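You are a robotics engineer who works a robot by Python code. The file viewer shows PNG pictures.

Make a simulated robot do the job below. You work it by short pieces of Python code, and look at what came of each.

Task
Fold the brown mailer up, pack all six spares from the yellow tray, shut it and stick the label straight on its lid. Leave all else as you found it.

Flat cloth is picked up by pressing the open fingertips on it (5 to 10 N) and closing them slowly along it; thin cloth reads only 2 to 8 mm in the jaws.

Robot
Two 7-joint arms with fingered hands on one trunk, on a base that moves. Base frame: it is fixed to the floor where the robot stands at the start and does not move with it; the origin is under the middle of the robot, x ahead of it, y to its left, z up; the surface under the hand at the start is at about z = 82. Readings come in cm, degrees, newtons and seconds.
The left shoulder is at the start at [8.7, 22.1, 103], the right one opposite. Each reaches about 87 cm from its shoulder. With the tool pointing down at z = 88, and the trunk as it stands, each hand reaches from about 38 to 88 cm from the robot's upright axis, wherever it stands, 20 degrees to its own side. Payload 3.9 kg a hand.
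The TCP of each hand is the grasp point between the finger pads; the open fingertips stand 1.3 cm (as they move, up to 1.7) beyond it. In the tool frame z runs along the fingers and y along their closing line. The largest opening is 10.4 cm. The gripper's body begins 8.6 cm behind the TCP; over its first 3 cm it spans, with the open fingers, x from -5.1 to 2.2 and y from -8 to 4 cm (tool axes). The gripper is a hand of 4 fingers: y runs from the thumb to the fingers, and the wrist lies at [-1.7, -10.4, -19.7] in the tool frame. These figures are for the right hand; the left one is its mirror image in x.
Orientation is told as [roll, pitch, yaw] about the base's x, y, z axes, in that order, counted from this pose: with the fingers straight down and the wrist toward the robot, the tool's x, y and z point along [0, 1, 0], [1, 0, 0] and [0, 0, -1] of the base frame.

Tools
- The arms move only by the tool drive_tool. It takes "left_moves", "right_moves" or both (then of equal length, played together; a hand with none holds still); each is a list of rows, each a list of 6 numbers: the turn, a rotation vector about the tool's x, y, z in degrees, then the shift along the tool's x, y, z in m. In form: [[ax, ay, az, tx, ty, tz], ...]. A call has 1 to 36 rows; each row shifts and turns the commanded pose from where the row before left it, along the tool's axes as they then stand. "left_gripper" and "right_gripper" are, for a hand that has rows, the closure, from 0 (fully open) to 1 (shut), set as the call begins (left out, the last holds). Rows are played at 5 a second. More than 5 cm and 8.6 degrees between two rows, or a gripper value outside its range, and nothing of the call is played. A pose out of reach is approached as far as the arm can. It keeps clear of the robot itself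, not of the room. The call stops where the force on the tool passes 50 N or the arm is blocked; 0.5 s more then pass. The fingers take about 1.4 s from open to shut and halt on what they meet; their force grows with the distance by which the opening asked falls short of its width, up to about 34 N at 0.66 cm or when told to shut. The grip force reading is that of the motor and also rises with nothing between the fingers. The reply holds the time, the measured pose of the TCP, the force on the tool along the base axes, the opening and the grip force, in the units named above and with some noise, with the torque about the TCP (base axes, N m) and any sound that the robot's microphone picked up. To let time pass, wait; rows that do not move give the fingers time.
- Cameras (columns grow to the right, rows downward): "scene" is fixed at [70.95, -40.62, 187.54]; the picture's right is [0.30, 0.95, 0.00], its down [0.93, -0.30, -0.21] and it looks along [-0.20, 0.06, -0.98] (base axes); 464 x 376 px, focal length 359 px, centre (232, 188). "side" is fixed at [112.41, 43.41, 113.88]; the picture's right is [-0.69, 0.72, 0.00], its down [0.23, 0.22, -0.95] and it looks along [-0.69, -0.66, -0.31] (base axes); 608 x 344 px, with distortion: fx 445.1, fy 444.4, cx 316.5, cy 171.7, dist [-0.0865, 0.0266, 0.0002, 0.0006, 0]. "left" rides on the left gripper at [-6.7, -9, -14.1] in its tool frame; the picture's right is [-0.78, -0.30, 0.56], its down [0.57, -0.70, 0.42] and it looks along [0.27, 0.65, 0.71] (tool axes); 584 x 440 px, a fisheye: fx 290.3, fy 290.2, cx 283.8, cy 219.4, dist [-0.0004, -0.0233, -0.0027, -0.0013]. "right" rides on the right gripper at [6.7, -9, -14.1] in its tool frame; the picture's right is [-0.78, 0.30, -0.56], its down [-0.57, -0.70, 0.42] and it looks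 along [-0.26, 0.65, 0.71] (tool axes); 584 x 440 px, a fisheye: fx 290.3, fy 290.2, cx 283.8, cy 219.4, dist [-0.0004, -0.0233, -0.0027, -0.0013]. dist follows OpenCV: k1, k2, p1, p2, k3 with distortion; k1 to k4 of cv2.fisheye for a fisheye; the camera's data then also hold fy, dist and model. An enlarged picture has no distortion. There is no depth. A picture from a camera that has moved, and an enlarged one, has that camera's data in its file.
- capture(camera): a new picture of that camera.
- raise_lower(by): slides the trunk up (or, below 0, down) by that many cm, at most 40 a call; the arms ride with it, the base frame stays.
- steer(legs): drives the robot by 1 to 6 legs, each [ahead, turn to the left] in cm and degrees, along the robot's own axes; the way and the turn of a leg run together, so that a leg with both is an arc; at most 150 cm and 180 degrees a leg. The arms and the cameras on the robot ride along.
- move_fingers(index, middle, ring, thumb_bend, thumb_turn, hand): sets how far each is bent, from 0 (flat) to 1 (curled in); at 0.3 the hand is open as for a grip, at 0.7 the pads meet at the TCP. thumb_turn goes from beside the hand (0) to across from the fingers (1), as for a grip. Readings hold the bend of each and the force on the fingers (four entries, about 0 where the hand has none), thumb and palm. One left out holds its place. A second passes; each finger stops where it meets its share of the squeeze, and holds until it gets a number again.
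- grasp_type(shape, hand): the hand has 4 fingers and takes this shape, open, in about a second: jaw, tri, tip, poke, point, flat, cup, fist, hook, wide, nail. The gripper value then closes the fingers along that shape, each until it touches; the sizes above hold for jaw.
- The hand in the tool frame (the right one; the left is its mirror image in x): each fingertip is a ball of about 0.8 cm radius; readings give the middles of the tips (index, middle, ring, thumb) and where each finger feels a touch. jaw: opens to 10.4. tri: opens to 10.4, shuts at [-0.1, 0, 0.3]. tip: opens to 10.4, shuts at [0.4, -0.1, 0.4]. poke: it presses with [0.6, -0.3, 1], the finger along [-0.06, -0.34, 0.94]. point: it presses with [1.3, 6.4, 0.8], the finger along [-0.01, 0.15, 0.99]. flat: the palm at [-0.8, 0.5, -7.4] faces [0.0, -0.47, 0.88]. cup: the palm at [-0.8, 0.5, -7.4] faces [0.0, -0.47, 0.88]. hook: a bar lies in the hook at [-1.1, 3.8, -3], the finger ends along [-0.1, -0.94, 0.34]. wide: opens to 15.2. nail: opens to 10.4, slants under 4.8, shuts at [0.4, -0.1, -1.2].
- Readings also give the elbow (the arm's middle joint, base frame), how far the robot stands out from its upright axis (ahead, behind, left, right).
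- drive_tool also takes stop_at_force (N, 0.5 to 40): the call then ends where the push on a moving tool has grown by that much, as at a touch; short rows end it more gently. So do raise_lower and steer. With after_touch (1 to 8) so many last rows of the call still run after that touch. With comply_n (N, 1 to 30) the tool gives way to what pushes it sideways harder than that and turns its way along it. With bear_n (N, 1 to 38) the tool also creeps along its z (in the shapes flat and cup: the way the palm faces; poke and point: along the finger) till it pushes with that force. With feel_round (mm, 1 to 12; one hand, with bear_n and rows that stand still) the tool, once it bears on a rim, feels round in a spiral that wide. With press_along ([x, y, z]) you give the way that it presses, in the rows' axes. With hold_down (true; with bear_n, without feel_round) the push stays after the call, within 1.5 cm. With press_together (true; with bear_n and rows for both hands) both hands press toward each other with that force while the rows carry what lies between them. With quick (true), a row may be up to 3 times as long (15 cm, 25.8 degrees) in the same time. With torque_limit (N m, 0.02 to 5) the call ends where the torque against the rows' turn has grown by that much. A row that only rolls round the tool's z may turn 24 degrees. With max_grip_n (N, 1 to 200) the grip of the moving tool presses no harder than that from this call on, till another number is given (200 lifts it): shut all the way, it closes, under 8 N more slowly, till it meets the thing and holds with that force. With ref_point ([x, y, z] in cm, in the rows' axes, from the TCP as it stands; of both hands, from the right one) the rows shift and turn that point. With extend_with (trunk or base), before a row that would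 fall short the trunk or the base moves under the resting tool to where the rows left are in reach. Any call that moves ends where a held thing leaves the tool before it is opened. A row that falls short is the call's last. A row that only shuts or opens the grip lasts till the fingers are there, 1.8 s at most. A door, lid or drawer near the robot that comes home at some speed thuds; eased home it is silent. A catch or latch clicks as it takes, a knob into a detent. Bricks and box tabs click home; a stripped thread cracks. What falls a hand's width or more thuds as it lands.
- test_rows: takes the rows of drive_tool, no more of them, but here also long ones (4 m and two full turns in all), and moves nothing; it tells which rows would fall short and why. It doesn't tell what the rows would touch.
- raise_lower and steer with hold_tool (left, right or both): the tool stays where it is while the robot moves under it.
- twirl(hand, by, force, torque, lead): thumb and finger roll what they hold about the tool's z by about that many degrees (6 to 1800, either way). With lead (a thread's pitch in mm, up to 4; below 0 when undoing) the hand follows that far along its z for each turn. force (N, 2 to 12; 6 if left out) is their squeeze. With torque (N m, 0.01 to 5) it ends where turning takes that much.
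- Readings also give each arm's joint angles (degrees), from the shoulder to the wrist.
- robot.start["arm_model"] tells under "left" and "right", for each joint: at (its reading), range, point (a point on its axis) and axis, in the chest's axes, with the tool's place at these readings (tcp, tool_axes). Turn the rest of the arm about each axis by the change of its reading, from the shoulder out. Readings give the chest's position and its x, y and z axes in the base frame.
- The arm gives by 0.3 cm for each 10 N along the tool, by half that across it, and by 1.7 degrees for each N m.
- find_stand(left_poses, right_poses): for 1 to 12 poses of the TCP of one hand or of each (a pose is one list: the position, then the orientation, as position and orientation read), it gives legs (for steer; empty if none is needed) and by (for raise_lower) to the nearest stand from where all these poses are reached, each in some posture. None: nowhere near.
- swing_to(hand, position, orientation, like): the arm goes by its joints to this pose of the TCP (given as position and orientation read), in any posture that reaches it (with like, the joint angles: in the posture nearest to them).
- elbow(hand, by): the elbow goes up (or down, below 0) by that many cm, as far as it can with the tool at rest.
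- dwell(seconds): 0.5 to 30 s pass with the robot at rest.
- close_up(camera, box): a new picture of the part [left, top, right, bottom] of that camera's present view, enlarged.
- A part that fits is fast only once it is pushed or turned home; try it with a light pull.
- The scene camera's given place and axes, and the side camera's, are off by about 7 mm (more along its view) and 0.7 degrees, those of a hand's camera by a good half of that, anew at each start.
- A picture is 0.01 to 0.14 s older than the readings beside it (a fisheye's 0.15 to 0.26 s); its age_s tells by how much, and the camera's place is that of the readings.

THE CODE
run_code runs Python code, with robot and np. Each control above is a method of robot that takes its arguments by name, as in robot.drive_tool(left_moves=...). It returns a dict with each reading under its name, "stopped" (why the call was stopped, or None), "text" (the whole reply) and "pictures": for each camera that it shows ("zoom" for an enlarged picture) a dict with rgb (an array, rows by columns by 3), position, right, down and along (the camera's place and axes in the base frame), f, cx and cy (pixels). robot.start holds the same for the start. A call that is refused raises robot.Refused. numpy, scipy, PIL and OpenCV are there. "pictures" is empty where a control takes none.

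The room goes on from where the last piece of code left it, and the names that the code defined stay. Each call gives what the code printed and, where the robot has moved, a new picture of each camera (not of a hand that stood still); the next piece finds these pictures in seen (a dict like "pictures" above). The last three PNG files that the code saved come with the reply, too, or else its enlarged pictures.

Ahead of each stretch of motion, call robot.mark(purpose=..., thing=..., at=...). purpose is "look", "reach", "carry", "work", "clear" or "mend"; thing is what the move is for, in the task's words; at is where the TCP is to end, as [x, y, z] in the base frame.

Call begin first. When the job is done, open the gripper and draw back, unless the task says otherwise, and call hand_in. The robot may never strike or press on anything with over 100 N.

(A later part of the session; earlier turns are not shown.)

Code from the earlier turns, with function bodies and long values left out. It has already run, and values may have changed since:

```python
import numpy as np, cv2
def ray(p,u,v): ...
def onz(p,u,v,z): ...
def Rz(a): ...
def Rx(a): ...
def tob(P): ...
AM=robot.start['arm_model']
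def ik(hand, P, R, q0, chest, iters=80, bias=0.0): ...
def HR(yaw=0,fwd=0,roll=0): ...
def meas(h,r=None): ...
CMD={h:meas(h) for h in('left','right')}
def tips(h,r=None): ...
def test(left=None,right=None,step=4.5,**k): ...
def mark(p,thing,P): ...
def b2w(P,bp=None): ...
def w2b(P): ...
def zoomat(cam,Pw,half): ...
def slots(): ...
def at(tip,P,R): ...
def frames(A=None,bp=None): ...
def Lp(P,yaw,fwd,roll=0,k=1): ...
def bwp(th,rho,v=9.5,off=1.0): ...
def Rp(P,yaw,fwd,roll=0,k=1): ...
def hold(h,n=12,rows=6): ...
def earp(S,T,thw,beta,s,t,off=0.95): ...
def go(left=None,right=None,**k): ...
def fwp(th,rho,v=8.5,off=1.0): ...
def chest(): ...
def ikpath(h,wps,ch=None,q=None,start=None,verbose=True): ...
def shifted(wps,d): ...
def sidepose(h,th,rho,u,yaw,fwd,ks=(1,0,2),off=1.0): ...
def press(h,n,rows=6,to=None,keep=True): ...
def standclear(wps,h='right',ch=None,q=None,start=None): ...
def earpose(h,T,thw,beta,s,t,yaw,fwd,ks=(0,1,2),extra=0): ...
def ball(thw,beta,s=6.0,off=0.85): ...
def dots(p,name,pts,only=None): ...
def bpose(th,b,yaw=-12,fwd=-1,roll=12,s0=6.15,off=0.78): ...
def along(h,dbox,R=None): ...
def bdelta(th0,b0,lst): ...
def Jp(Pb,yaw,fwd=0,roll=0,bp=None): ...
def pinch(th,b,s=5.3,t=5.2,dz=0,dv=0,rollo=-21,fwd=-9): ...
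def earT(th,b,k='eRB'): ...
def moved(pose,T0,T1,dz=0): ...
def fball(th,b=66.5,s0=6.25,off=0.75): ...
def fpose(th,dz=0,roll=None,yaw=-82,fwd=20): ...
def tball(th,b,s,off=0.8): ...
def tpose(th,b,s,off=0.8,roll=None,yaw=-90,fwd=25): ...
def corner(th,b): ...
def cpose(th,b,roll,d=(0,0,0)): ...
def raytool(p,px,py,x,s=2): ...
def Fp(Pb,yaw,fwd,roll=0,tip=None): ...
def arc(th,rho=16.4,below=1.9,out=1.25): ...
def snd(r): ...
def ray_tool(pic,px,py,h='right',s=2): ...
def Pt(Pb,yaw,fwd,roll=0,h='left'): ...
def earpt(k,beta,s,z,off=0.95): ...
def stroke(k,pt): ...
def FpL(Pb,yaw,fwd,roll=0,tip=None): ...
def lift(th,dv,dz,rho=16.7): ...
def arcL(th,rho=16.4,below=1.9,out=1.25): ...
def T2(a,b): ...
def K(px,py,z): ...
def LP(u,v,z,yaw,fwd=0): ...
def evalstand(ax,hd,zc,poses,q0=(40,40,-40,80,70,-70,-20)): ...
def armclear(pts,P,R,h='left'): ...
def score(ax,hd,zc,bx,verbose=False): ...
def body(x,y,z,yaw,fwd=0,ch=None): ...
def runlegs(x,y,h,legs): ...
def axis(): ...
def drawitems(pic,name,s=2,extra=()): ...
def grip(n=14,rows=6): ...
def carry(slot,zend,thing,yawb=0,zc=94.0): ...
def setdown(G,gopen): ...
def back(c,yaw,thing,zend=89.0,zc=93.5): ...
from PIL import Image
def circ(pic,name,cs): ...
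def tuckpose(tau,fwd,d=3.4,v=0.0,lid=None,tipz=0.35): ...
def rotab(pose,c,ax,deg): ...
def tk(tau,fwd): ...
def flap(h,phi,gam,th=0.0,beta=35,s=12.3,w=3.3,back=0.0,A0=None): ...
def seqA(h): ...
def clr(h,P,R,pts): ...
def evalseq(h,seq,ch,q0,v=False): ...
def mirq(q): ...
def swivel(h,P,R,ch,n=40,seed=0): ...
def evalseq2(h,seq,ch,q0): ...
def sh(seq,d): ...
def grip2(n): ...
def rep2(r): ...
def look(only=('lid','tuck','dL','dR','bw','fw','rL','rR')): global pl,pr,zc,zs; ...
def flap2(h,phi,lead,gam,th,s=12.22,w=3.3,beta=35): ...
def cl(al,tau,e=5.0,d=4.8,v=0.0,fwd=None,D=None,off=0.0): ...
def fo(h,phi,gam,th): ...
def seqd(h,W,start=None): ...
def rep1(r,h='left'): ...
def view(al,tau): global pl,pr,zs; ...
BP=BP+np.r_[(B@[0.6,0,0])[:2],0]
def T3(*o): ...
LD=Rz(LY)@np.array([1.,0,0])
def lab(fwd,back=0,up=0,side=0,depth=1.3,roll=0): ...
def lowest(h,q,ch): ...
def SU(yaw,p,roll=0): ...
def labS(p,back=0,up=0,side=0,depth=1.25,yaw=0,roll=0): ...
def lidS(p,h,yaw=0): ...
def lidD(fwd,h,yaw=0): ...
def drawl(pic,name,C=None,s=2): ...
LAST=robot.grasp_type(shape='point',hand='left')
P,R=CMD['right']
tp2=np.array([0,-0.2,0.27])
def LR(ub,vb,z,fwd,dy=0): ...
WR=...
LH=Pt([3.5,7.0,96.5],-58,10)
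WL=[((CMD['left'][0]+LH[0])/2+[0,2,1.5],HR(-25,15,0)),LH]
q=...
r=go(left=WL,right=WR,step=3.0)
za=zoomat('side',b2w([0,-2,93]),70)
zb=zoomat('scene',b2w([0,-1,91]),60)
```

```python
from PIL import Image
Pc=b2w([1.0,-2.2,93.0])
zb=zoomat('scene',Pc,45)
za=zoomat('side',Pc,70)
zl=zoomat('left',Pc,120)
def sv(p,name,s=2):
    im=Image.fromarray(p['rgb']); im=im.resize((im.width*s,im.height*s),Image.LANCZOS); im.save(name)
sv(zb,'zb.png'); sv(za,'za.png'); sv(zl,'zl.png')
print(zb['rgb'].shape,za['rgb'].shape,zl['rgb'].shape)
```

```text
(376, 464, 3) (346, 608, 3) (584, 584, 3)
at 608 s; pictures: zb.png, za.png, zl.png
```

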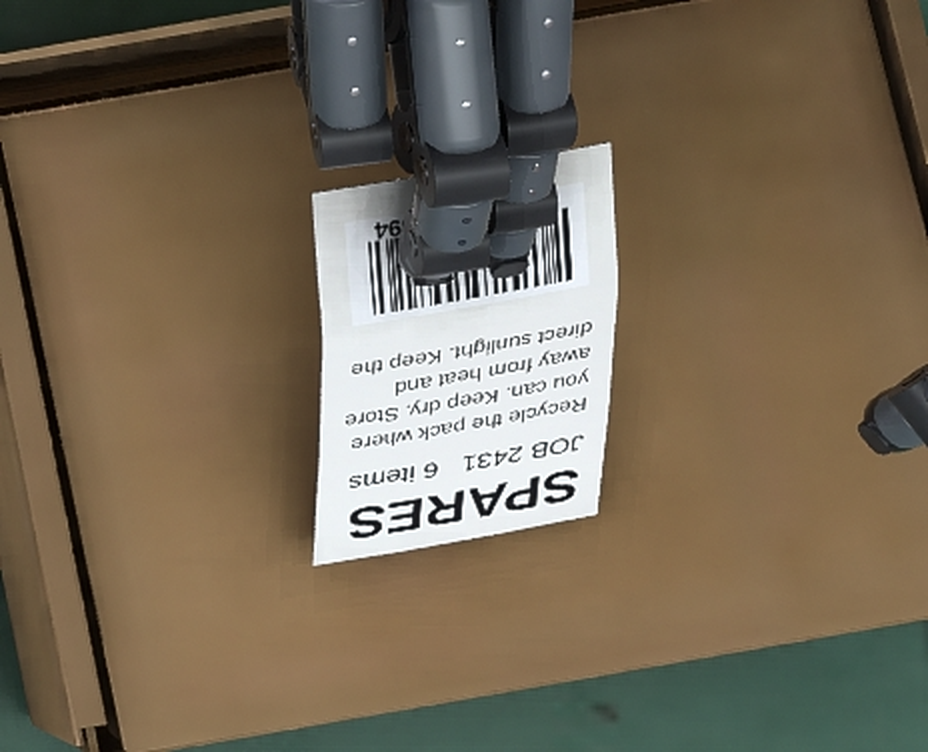

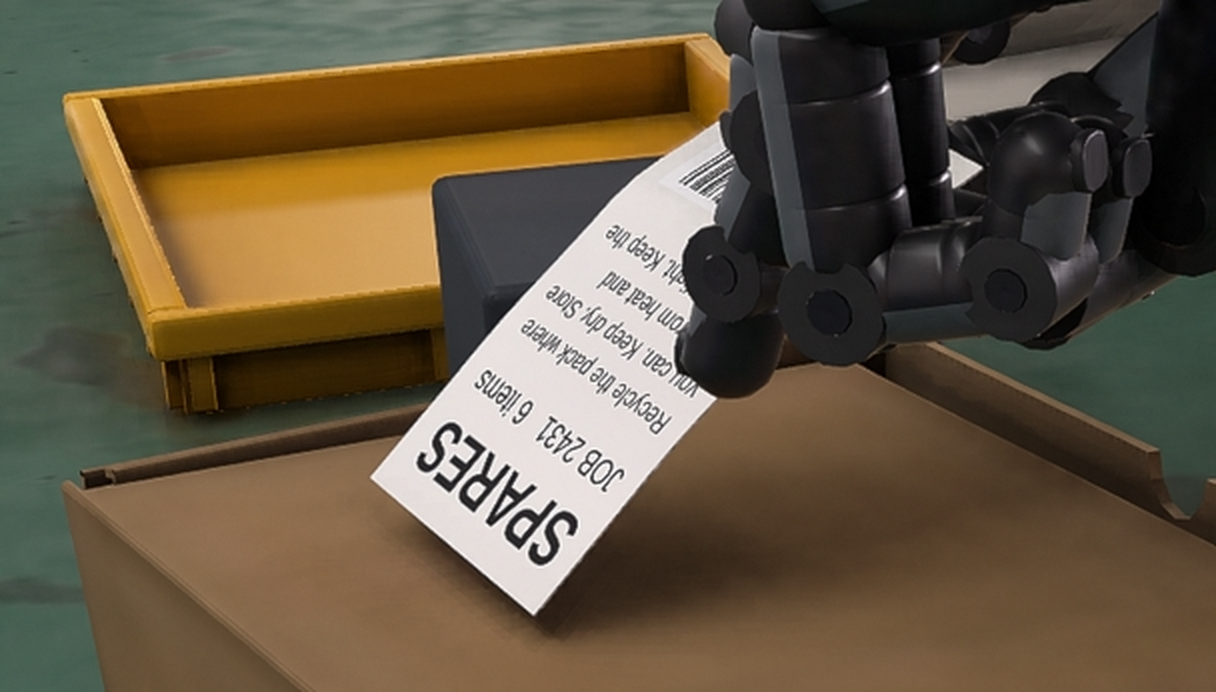

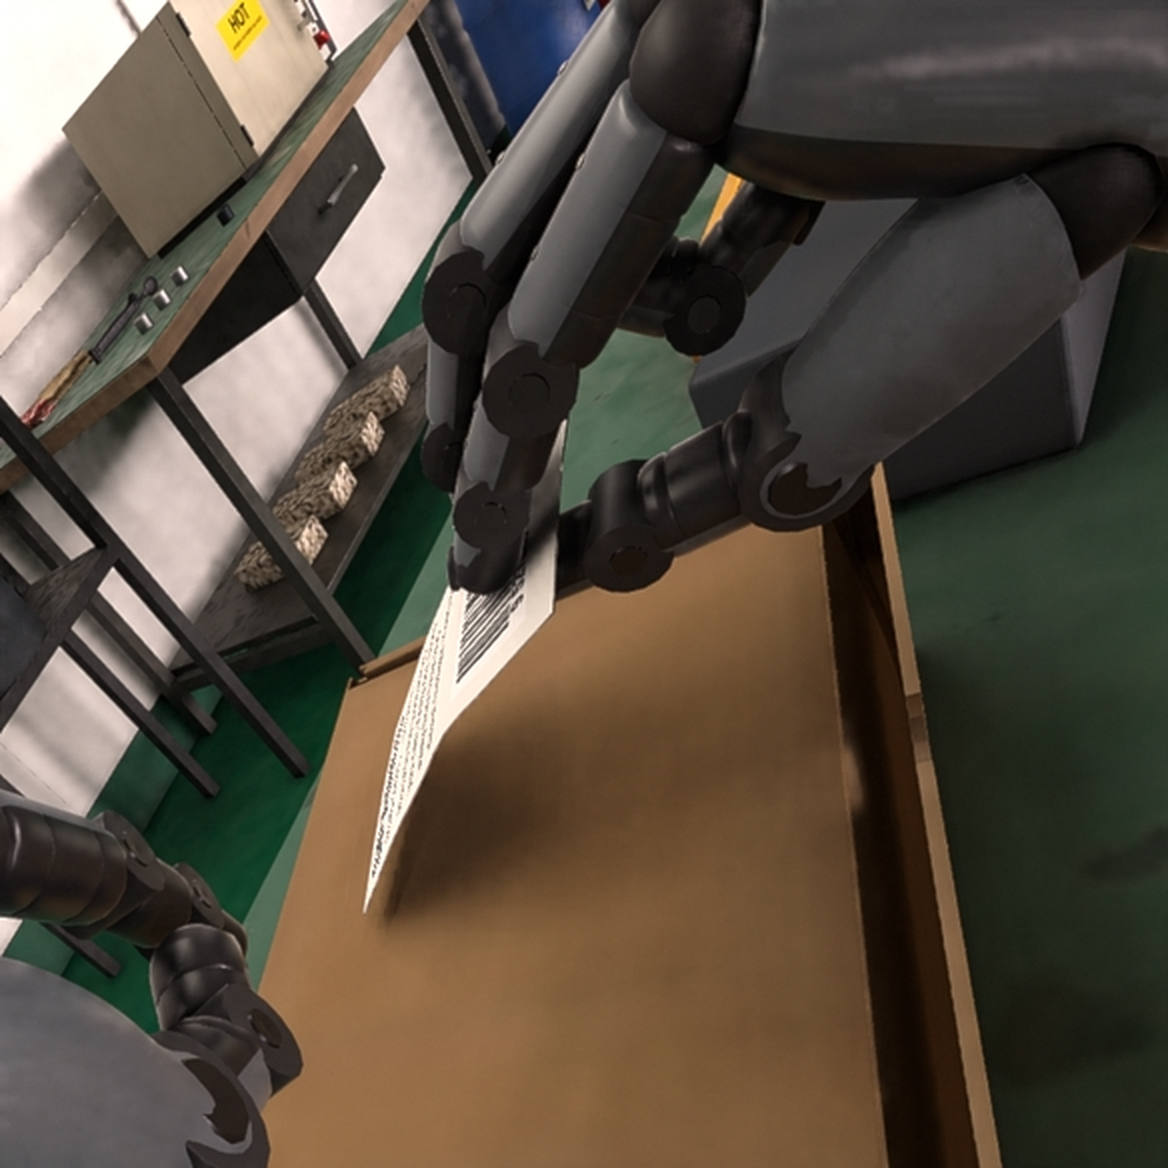

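```python
def B3(*o):
    X,e=T3(*o); return w2b(X).round(2),e
fr=B3((zb,314/2,565/2),(za,371/2,478/2)); fl=B3((zb,597/2,514/2),(za,535/2,615/2)); nl=B3((zb,611/2,143/2),(za,982/2,168/2))
print(fr,fl,nl)
d=fl[0]-fr[0]; print('far edge dir',d,np.degrees(np.arctan2(-d[0],d[1])),np.linalg.norm(d))
def Bz(p,u,v,z): return w2b(tob(onz(p,u/2,v/2,z))).round(2)
a=Bz(zb,130,750,90.22); b=Bz(zb,927,620,90.22); print('back',a,b,np.degrees(np.arctan2(-(b-a)[0],(b-a)[1])))
a=Bz(zb,0,118,89.6); b=Bz(zb,690,2,89.6); print('front',a,b,np.degrees(np.arctan2(-(b-a)[0],(b-a)[1])))
a=Bz(zb,5,145,89.7); b=Bz(zb,107,720,90.2); print('right',a,b)
for z in (97,97.5,98):
    a=Bz(zb,313,192,z); b=Bz(zb,611,143,z); print(z,a,b,np.degrees(np.arctan2(-(b-a)[0],(b-a)[1])),np.linalg.norm(b-a))
print(w2b(meas('right')[0]),[w2b(t).round(2) for t in tips('right')])
```

```text
(array([ 5.2 , -6.29, 90.97]), [0.01, 0.01]) (array([ 5.14,  1.32, 90.48]), [0.03, 0.03]) (array([-3.93,  1.66, 97.21]), [0.04, 0.04])
far edge dir [-0.06  7.61 -0.49] 0.4517313455572252 7.625995017045317
back [  9.01 -11.75  90.22] [ 9.16  9.18 90.22] -0.4106172856895383
front [ -7.42 -11.82  89.6 ] [-7.47  7.06 89.6 ] 0.15173634948433265
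right [ -6.69 -11.84  89.7 ] [  8.19 -12.18  90.2 ]
97 [-3.92 -5.79 97.  ] [-3.91  1.71 97.  ] -0.07639432741341705 7.500006666663704
97.5 [-3.9  -5.91 97.5 ] [-3.89  1.55 97.5 ] -0.07680394798254636 7.460006702409857
98 [-3.89 -6.03 98.  ] [-3.87  1.39 98.  ] -0.1544356893722813 7.42002695412894
[-2.69 -2.1  97.12] [array([-2.24, -1.45, 97.39]), array([-2.21, -3.22, 97.55]), array([-8.73, -4.88, 99.23]), array([-2.85, -2.13, 96.18])]
at 608 s; pictures: none, as the robot has not moved
```

```python
qR=np.array(LAST['right_joint angles']); qL=np.array(LAST['left_joint angles']); ch=chest()
print(qR,qL,AM['right']['range'],LAST['right_fingertips'],LAST['right_bend'],LAST['right_finger forces'])
Bm=Rz(BP[2])
def LR2(ub,vb,z,fwd,roll=3.7,dy=0):
    R=Bm@Rx(roll)@Bm.T@HR(BP[2]-1.7+dy,fwd)
    return at(tp2,b2w([ub,vb,z]),R)
for v in (-2.2,0):
  for fwd in (66,60,55):
    for z in (92.3,):
        P,R=LR2(-3.3,v,z,fwd)
        q,e,er,pts=ik('right',P,R,qR,ch,iters=200)
        print(v,fwd,z,q.round(0),round(e,2),round(er,1),'elb',pts[3].round(0),'wrist',w2b(pts[5]).round(1),lowest('right',q,ch))
for v in (-2.2,0):
  for u in (4.5,0.7,-3.1):
    P,R=Pt([u,v,90.7],-58,10)
    q,e,er,pts=ik('left',P,R,qL,ch,iters=200)
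    print('L',v,u,q.round(0),round(e,2),round(er,1),'elb',pts[3].round(0),'wrist',w2b(pts[5]).round(1))
print([w2b(t).round(1) for t in tips('left')])
```

```text
[ 13.7  12.1 -38.6  91.8  91.   34.8 -78.5] [ 45.4  53.  -52.1  88.   79.6 -38.7 -15.7] [[-66.0, 170.0], [-23.0, 147.0], [-147.0, 147.0], [2.0, 144.0], [-164.0, 164.0], [-115.0, 115.0], [-172.0, 172.0]] [[0.66, 0.42, 0.28], [-1.11, 0.6, 0.31], [-3.0, -0.48, -6.28], [-0.04, -0.92, 0.24]] [0.71, 0.71, 1.0, 0.68, 1.0] [1.9, 0.9, 0.0, 0.0, 3.3, 0.0]
-2.2 66 92.3 [ 15.  12. -43.  84.  83.  40. -64.] 0.0 0.0 elb [-20. -26. 102.] wrist [-25.7  -3.1  91. ] (np.float64(86.0), np.float64(11.2))
-2.2 60 92.3 [ 12.  11. -38.  89.  96.  33. -78.] 0.0 0.0 elb [-21. -26. 101.] wrist [-25.7  -3.3  93.3] (np.float64(88.3), np.float64(11.7))
-2.2 55 92.3 [ 11.  10. -33.  92. 110.  28. -94.] 0.0 0.0 elb [-22. -26. 101.] wrist [-25.5  -3.4  95.3] (np.float64(90.3), np.float64(12.0))
0 66 92.3 [ 15.   9. -44.  82.  83.  41. -65.] 0.0 0.0 elb [-20. -25. 102.] wrist [-25.7  -0.9  91. ] (np.float64(86.0), np.float64(12.0))
0 60 92.3 [ 13.   9. -39.  88.  95.  34. -79.] 0.0 0.0 elb [-21. -25. 101.] wrist [-25.7  -1.1  93.3] (np.float64(88.3), np.float64(12.5))
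0 55 92.3 [ 12.   8. -35.  91. 109.  30. -94.] 0.0 0.0 elb [-21. -25. 101.] wrist [-25.5  -1.2  95.3] (np.float64(90.3), np.float64(12.9))
L -2.2 4.5 [ 50.  36. -59.  73.  70. -33. -11.] 0.0 0.0 elb [ -6.  33. 115.] wrist [ -3.5  16.3 107.2]
L -2.2 0.7 [ 45.  41. -60.  84.  60. -33.  -0.] 0.0 0.0 elb [ -8.  35. 115.] wrist [ -7.3  16.3 107.2]
L -2.2 -3.1 [ 40.  44. -59.  94.  51. -34.   8.] 0.0 0.0 elb [-10.  37. 114.] wrist [-11.1  16.3 107.2]
L 0 4.5 [ 48.  39. -58.  75.  73. -34. -13.] 0.0 0.0 elb [ -6.  34. 116.] wrist [ -3.5  18.5 107.2]
L 0 0.7 [ 44.  44. -59.  86.  63. -33.  -3.] 0.0 0.0 elb [ -8.  37. 115.] wrist [ -7.3  18.5 107.2]
L 0 -3.1 [ 39.  47. -58.  95.  54. -33.   6.] 0.0 0.0 elb [-11.  39. 114.] wrist [-11.1  18.5 107.2]
[array([ 3.9,  7.3, 96.6]), array([  1.7,  15.2, 100.9]), array([  3.1,  16.6, 101.4]), array([ 1.4, 10.1, 98.5])]
at 608 s; pictures: none, as the robot has not moved
```

```python
def Bv(p,px,py,v):
    o,d=ray(p,px/2,py/2); o2=w2b(tob(o)); d2=w2b(tob(o+d))-o2
    return (o2+d2*(v-o2[1])/d2[1])
Pm,Rm=meas('right')
def tl(Xb): return (Rm.T@(b2w(Xb)-Pm))
pts={'IP c':(628,562,-1.3),'IP bot':(632,592,-1.5),'MCP c':(800,490,-1.0),'MCP bot':(812,530,-1.2),'link low':(950,420,-1.5),'link top':(1082,285,-1.5),'idx tip':(490,565,-1.0),'near-left':(553,612,1.66),'far-left':(365,912,1.32),'front wall':(915,700,1.0)}
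for k,(x,y,v) in pts.items():
    X=Bv(zl,x,y,v); print(k,X.round(2),'tool',tl(X).round(2))
print(Bz(zb,868,0,89.7),Bz(zb,927,215,89.9))
```

```text
IP c [-4.91 -1.3  95.86] tool [ 0.72 -2.06 -1.54]
IP bot [-4.67 -1.5  95.03] tool [ 0.53 -2.72 -0.98]
MCP c [-8.25 -1.   95.86] tool [ 0.91 -3.42 -4.61]
MCP bot [-8.22 -1.2  94.83] tool [ 0.71 -4.34 -4.15]
link low [-10.66  -1.5   95.58] tool [ 0.32 -4.64 -6.68]
link top [-12.63  -1.5   96.77] tool [ 0.25 -4.35 -8.95]
idx tip [-2.46 -1.   97.38] tool [1.1  0.32 0.07]
near-left [-4.11  1.66 97.24] tool [ 3.7  -0.51 -1.46]
far-left [ 4.82  1.32 90.64] tool [ 3.69 -2.92  9.38]
front wall [-9.2   1.   91.67] tool [ 2.88 -7.65 -3.84]
[-6.75 11.74 89.7 ] [-0.92 11.83 89.9 ]
at 608 s; pictures: none, as the robot has not moved
```

```python
PA=LR2(-1.4,0,96.7,66)
mark('carry','label',PA[0])
r=go(right=[PA],step=1.0)
rep1(r,'right')
Pc=b2w([1.0,0,93.0])
zb=zoomat('scene',Pc,52); za=zoomat('side',Pc,70)
sv(zb,'zb.png'); sv(za,'za.png')
```

```text
t 608.9 stopped None {}
right [29.67  1.46 96.86] [ 8.  65.9  3.3] cmd-meas [-0.11 -0.07  0.13] F [0.4 0.7 0.2] open 0.08 ff [1.9, 0.9, 0.0, 0.1, 3.2, 0.0] elb [-18. -26. 103.] q [ 19.  12. -43.  87.  94.  40. -74.]
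  > right_touch: [[0.74, -0.26, 0.31], [-1.11, -0.16, 0.26], -, [0.05, -0.18, 0.2]]
  > right joints allow a turn about the tool's z of: [40.0, -150.0]
right box pos [-1.44  0.03 96.86] F [0.5 0.6 0.2] T [-0.03  0.01  0.04] tips [[-1.0, 0.7, 97.2], [-1.0, -1.1, 97.2], [-7.5, -2.9, 98.8], [-1.6, 0.1, 95.9]]
at 609 s; pictures: scene, right, side, zb.png, za.png
```

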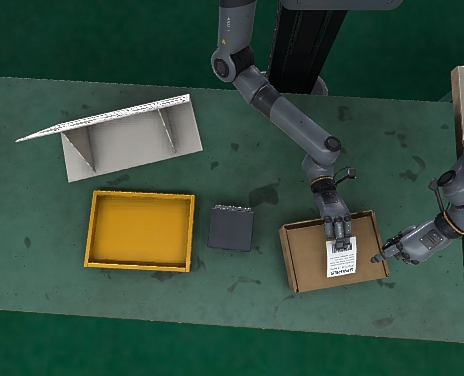

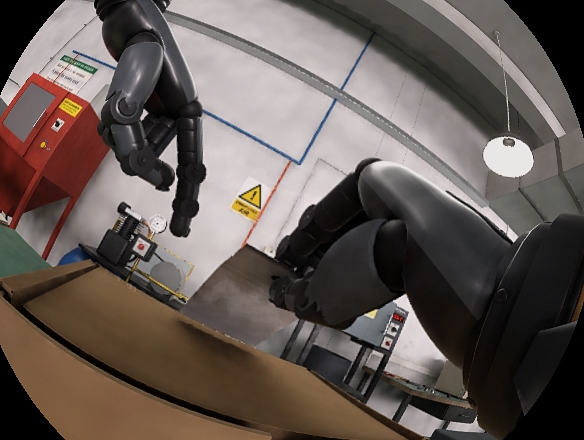

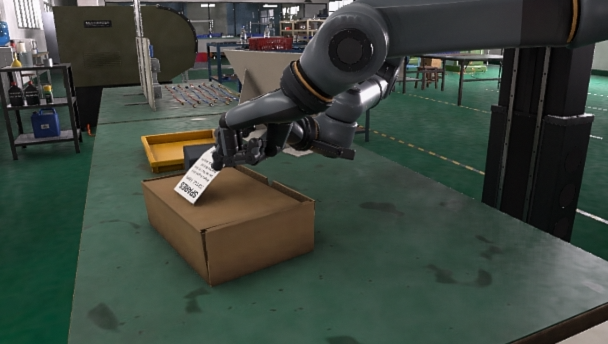

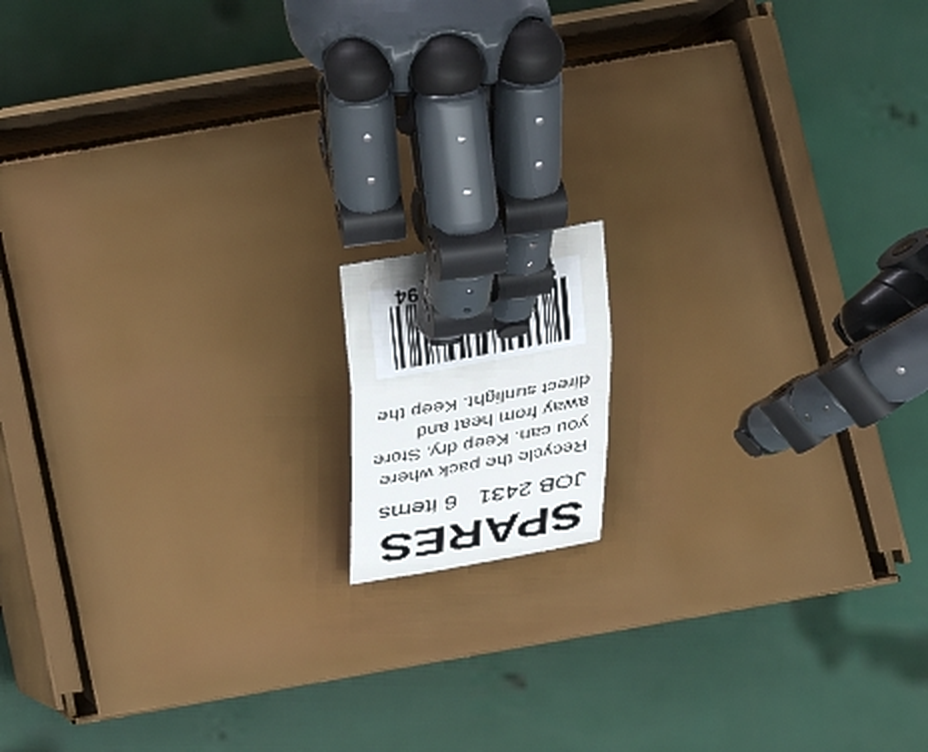

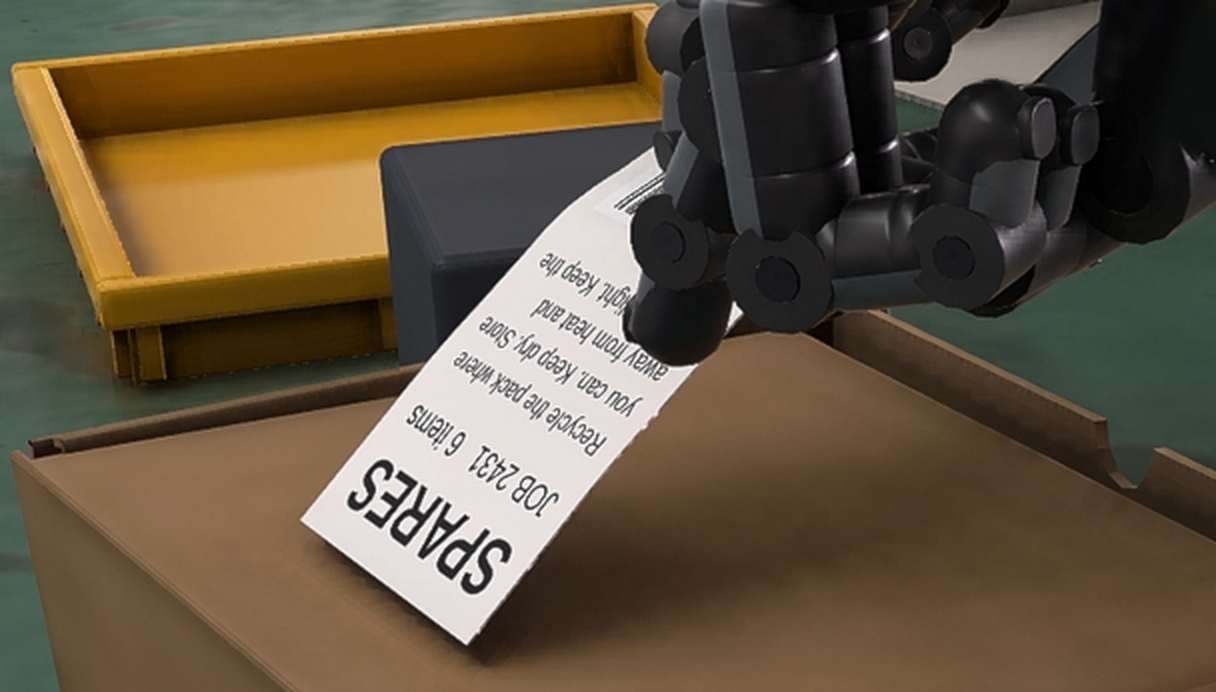

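```python
fr=B3((zb,350/2,584/2),(za,301/2,520/2)); fl=B3((zb,601/2,539/2),(za,469/2,645/2))
print(fr,fl); d=fl[0]-fr[0]; print('far edge',d,np.degrees(np.arctan2(-d[0],d[1])))
a=Bz(zb,78,721,90.22); b=Bz(zb,898,578,90.22); print('back',a,b,np.degrees(np.arctan2(-(b-a)[0],(b-a)[1])))
a=Bz(zb,0,162,89.6); b=Bz(zb,733,41,89.6); print('front',a,b,np.degrees(np.arctan2(-(b-a)[0],(b-a)[1])))
a=Bz(zb,340,266,97.1); b=Bz(zb,603,220,97.1); print('near',a,b,np.degrees(np.arctan2(-(b-a)[0],(b-a)[1])))
```

```text
(array([ 6.51, -3.82, 90.51]), [0.02, 0.02]) (array([ 6.44,  3.85, 90.47]), [0.03, 0.03])
far edge [-0.07  7.67 -0.04] 0.5228935094850278
back [  9.1  -12.53  90.22] [ 9.02 12.4  90.22] 0.18386067499365158
front [ -7.49 -11.52  89.6 ] [-7.49 11.66 89.6 ] -0.0
near [-2.57 -3.85 97.1 ] [-2.63  3.79 97.1 ] 0.44995760444738075
at 609 s; pictures: none, as the robot has not moved
```

```python
Rw=[LR2(-1.5,0,96.3,66,dy=-0.3),LR2(-2.25,0,95.15,63.5,dy=-0.3),LR2(-2.7,0,94.15,61,dy=-0.3),LR2(-3.0,0,93.15,58.5,dy=-0.3),LR2(-3.2,0,92.2,56,dy=-0.3)]
Lw=[Pt(p,-58,10) for p in ([3.7,6.2,96.3],[3.9,4.6,95.6],[4.1,2.8,94.6],[4.2,1.2,93.5],[4.2,0,92.3])]
mark('carry','label',Rw[-1][0])
r=go(right=Rw,left=Lw,step=1.3,stop_at_force=6)
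rep1(r,'right'); rep1(r,'left')
Pc=b2w([1.0,0,91.0])
zb=zoomat('scene',Pc,52); za=zoomat('side',Pc,70)
sv(zb,'zb.png'); sv(za,'za.png')
```

```text
t 612.9 stopped None {}
left [31.83  7.95 91.06] [-48.    9.7   0.1] cmd-meas [ 0.25 -0.04  0.2 ] F [-0.3 -0.6  0.4] open 0.0 ff [0.0, 0.1, 0.0, 0.0, 0.0, 0.1] elb [ -7.  35. 116.] q [ 49.  41. -58.  78.  71. -34. -10.]
right [28.    0.99 92.46] [ 7.6 55.8  3.5] cmd-meas [-0.17  0.1   0.06] F [-0.3 -0.7 -0.7] open 0.01 ff [2.7, 1.4, 0.1, 0.1, 3.4, 0.0] elb [-20. -27. 102.] q [ 16.  12. -40.  89. 108.  36. -88.]
  > right_touch: [[0.61, -0.19, 0.4], [-1.22, -0.07, 0.35], -, [0.0, -0.15, 0.29]]
  > left joints allow a turn about the tool's z of: [50.0, -140.0]
  > right joints allow a turn about the tool's z of: [40.0, -170.0]
right box pos [-3.17 -0.14 92.46] F [-0.4 -0.7 -0.7] T [-0.    0.01  0.  ] tips [[-2.6, 0.5, 92.6], [-2.7, -1.3, 92.6], [-8.7, -3.1, 95.4], [-3.4, -0.0, 91.5]]
left box pos [ 1.79  6.06 91.06] F [-0.4 -0.6  0.4] T [ 0.   -0.01  0.05] tips [[4.0, 0.1, 92.2], [1.8, 8.0, 96.5], [3.2, 9.3, 97.0], [1.6, 2.9, 94.1]]
at 613 s; pictures: scene, right, left, side, zb.png, za.png
```

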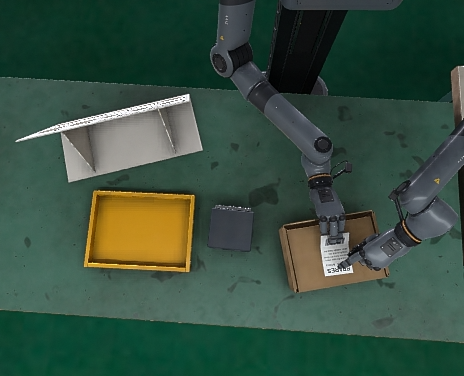

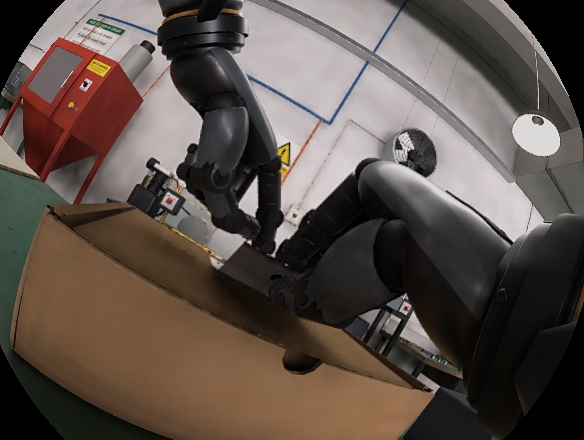

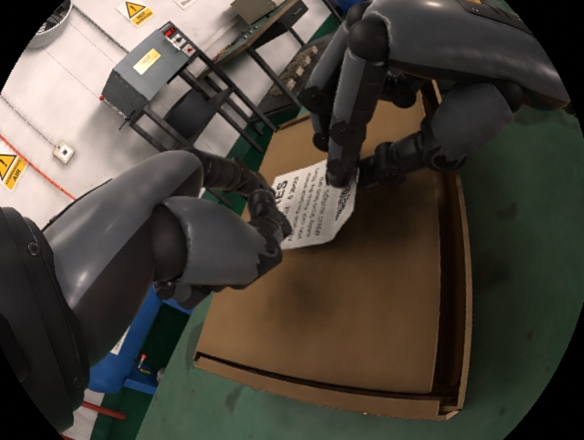

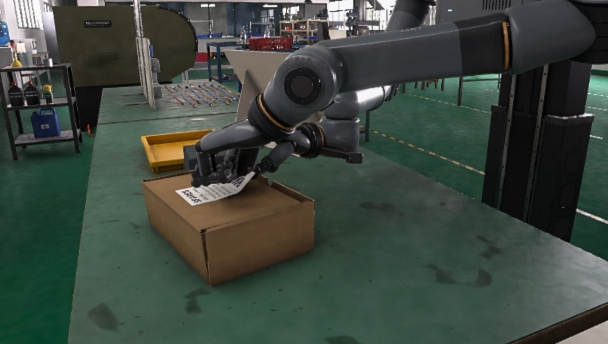

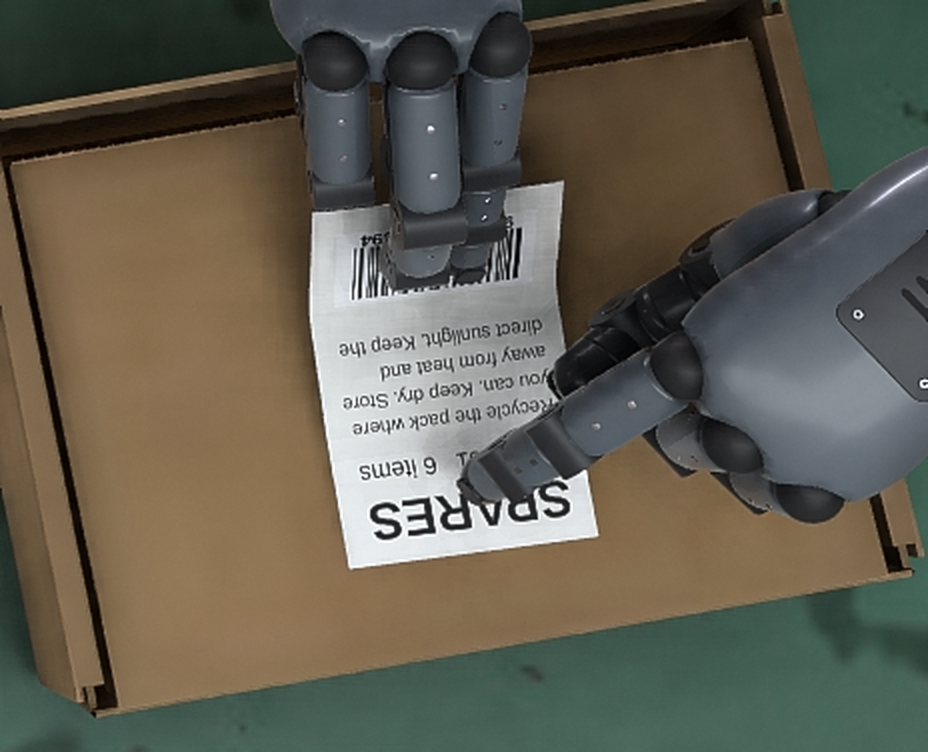

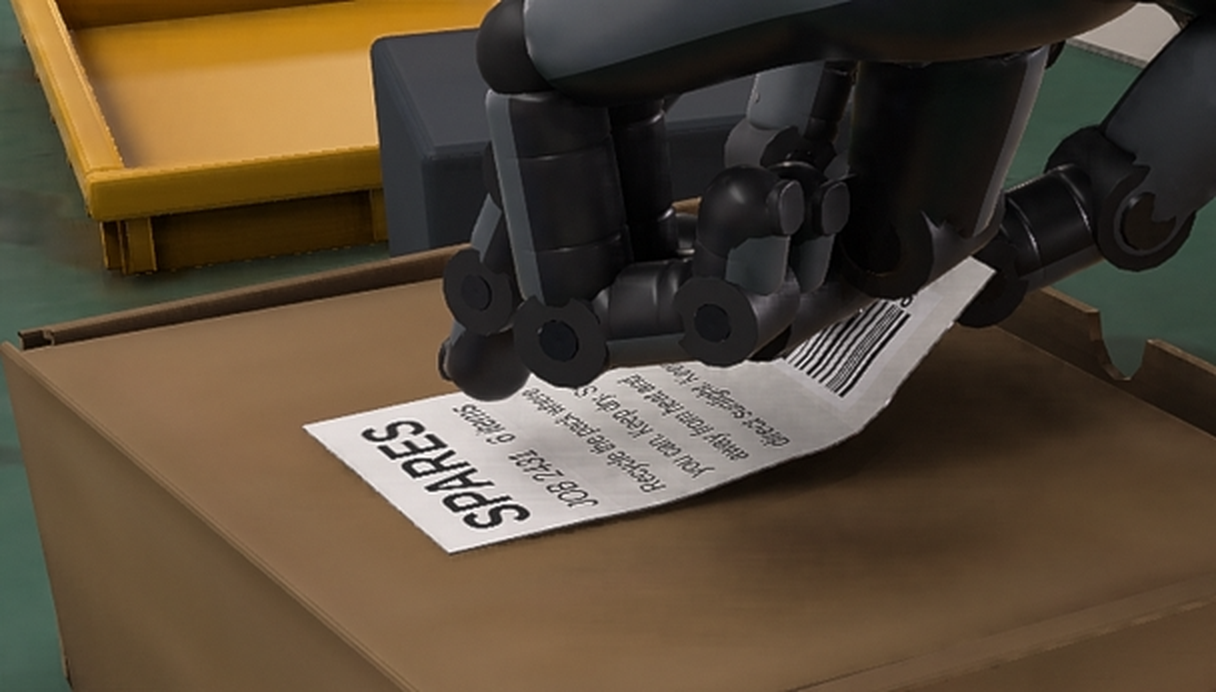

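```python
fr=B3((zb,349/2,569/2),(za,303/2,427/2)); fl=B3((zb,598/2,536/2),(za,450/2,553/2)); nl=B3((zb,564/2,181/2),(za,995/2,268/2))
print(fr,fl,nl); d=fl[0]-fr[0]; print('far edge',d,np.degrees(np.arctan2(-d[0],d[1])))
def ang(a,b): return round(float(np.degrees(np.arctan2(-(b-a)[0],(b-a)[1]))),2)
a=Bz(zb,95,716,90.22); b=Bz(zb,912,573,90.22); print('back',a,b,ang(a,b))
a=Bz(zb,11,163,89.6); b=Bz(zb,749,39,89.6); print('front',a,b,ang(a,b))
a=Bz(zb,313,213,nl[0][2]); b=Bz(zb,564,181,nl[0][2]); print('near',a,b,ang(a,b))
print(Bz(zb,309,316,90.9), B3((zb,557/2,284/2),(za,868/2,425/2)))
zl=zoomat('left',b2w([0,0,90.5]),80); zr=zoomat('right',b2w([-1,0,90.8]),70)
sv(zl,'zl.png'); sv(zr,'zr.png')
```

```text
(array([ 6.2 , -4.22, 90.02]), [0.02, 0.02]) (array([ 6.46,  3.39, 90.04]), [0.02, 0.02]) (array([-4.04,  3.8 , 93.12]), [0.03, 0.03])
far edge [0.26 7.61 0.02] -1.9567819202201526
back [  9.15 -12.66  90.22] [ 9.05 12.39 90.22] 0.23
front [ -7.44 -11.86  89.6 ] [-7.5  11.68 89.6 ] 0.15
near [-4.29 -3.83 93.12] [-4.01  3.79 93.12] -2.1
[-1.34 -4.04 90.9 ] (array([-1.2 ,  3.74, 90.68]), [0.15, 0.15])
at 613 s; pictures: zl.png, zr.png
```

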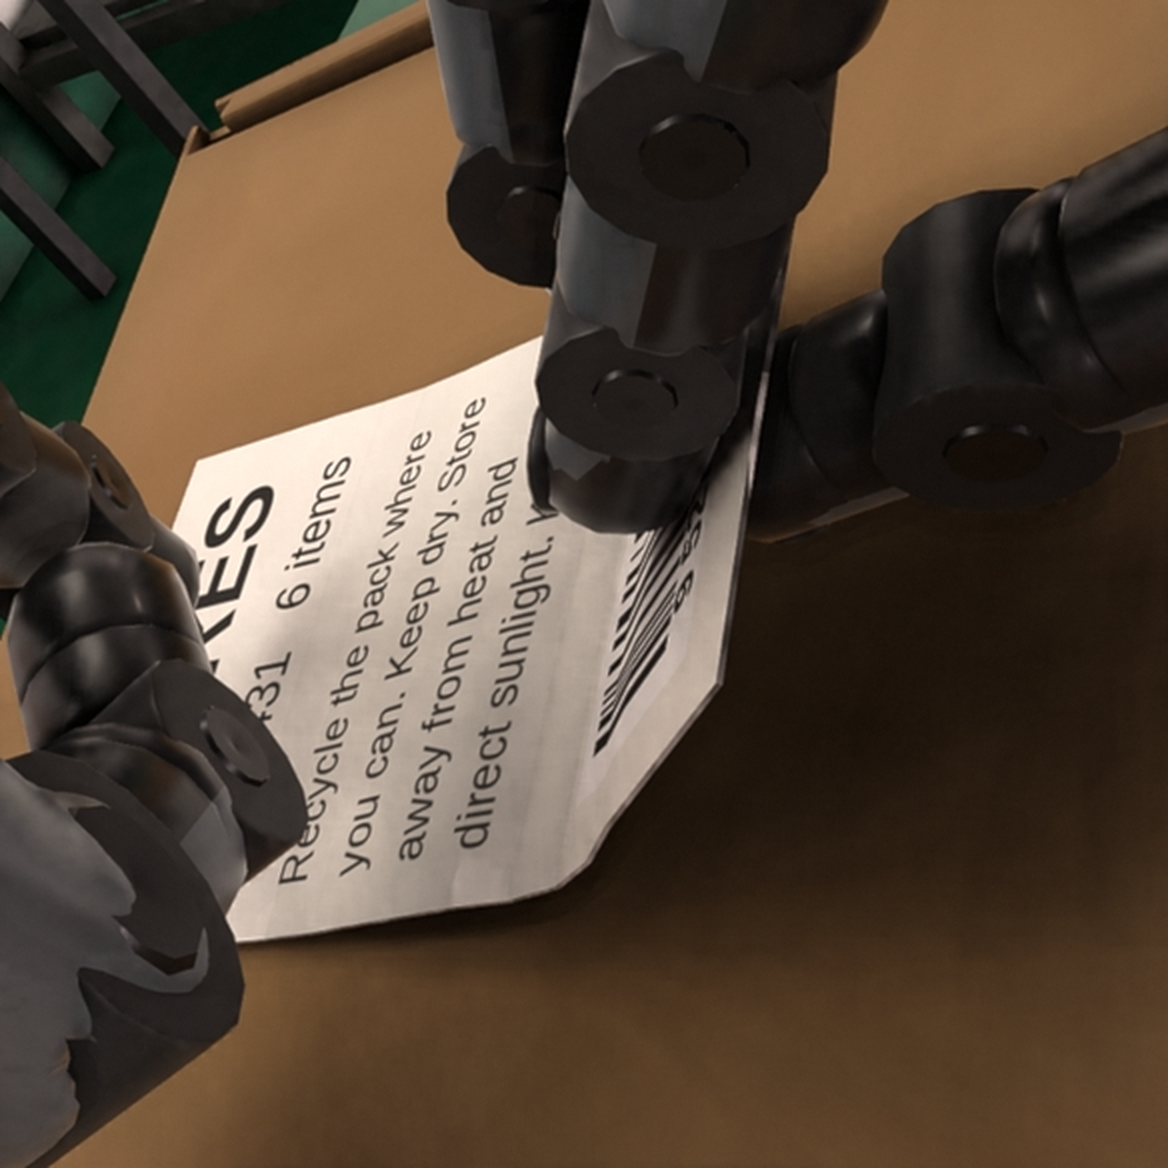

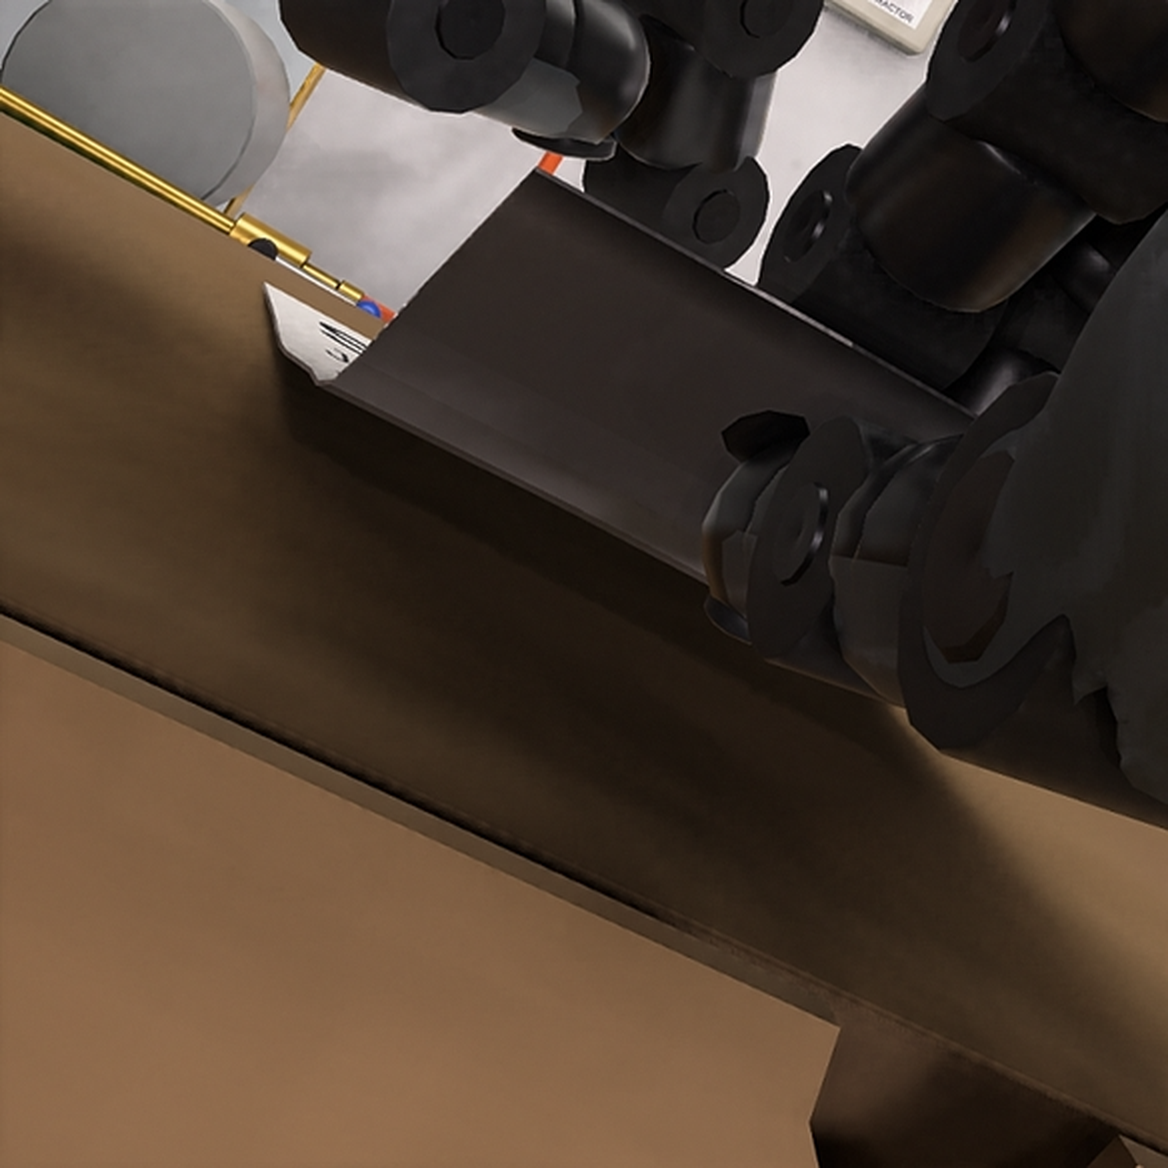

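```python
P,R=CMD['right']; C=b2w([4.4,-0.35,90.1])
Rq=Rz(2.3); P2=C+Rq@(P-C)+Bm@np.array([-0.12,0,0]); R2=Rq@R
mark('carry','label',P2)
r=go(right=[(P2,R2)],n=3,stop_at_force=5)
rep1(r,'right')
zb=zoomat('scene',Pc,52); za=zoomat('side',Pc,70)
sv(zb,'zb.png'); sv(za,'za.png')
```

```text
t 614.0 stopped None {}
right [27.96  0.85 92.37] [ 9.8 55.8  3.4] cmd-meas [-0.19 -0.08  0.15] F [0.4 2.8 0.1] open 0.01 ff [2.9, 1.3, 0.0, 0.1, 3.7, 0.0] elb [-19. -27. 102.] q [ 16.  14. -40.  90. 109.  33. -87.]
  > right_touch: [[0.65, -0.2, 0.44], [-1.24, -0.1, 0.27], -, [0.11, -0.17, 0.35]]
  > right joints allow a turn about the tool's z of: [50.0, -170.0]
right box pos [-3.24 -0.28 92.37] F [0.8 2.6 0.1] T [-0.01  0.03  0.01] tips [[-2.7, 0.4, 92.6], [-2.7, -1.4, 92.5], [-8.7, -3.5, 95.3], [-3.5, -0.1, 91.5]]
at 614 s; pictures: scene, side, zb.png, za.png
```

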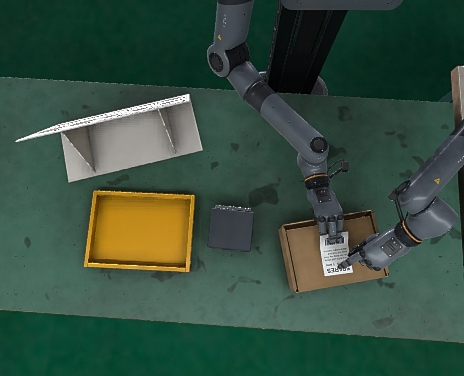

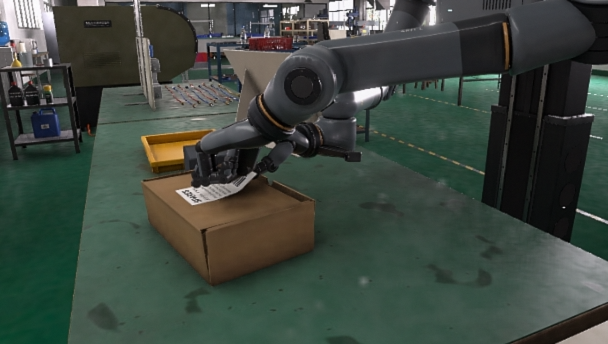

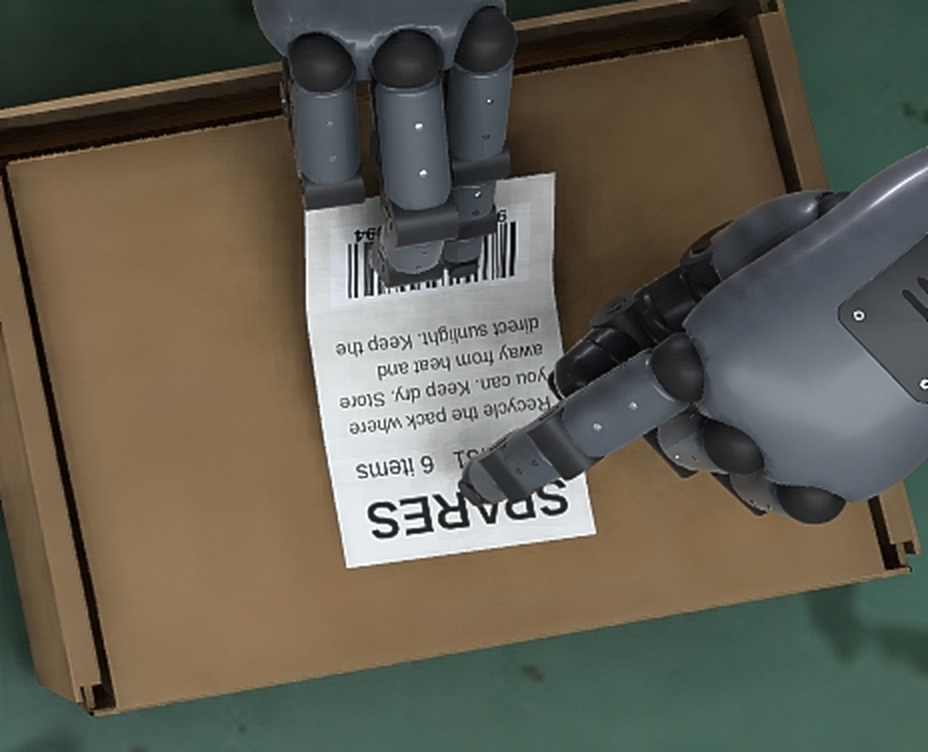

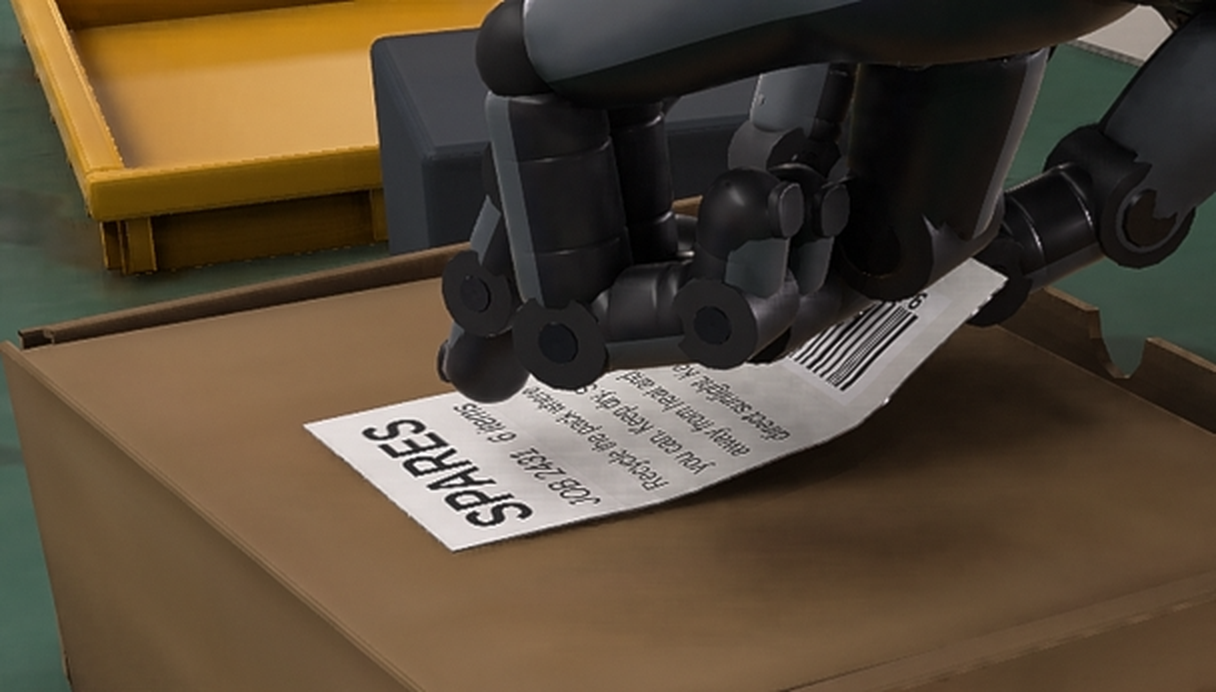

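```python
P1=Pt([4.5,-0.3,90.3],-58,10)
mark('work','label',P1[0])
r=go(left=[P1],step=0.35,stop_at_force=5,check=False)
rep1(r,'left'); rep1(r,'right')
```

```text
t 615.7 stopped None {}
left [32.58  7.42 89.44] [-48.4  10.2  -0.1] cmd-meas [-0.14  0.24 -0.18] F [-0.4 -0.3  2.8] open 0.0 ff [2.9, 0.0, 0.1, 0.0, 0.0, 0.1] elb [ -6.  34. 115.] q [ 49.  38. -58.  73.  74. -33. -15.]
  > left_touch: [[-1.25, 6.22, 0.51], -, -, -]
  > right_touch: [[0.75, -0.23, 0.37], [-1.22, -0.09, 0.32], -, [-0.03, -0.23, 0.32]]
  > left joints allow a turn about the tool's z of: [40.0, 0.0]
left box pos [ 2.43  5.41 89.44] F [-0.5 -0.2  2.8] T [-0.17 -0.09 -0.02] tips [[4.7, -0.6, 90.6], [2.5, 7.4, 94.8], [3.9, 8.7, 95.4], [2.2, 2.3, 92.5]]
right box pos [-3.43 -0.69 92.28] F [1.2 0.9 0.2] T [ 0.   -0.02  0.01] tips [[-2.9, 0.0, 92.5], [-2.9, -1.8, 92.4], [-8.9, -3.9, 95.2], [-3.7, -0.6, 91.5]]
at 616 s; pictures: scene, left, side
```

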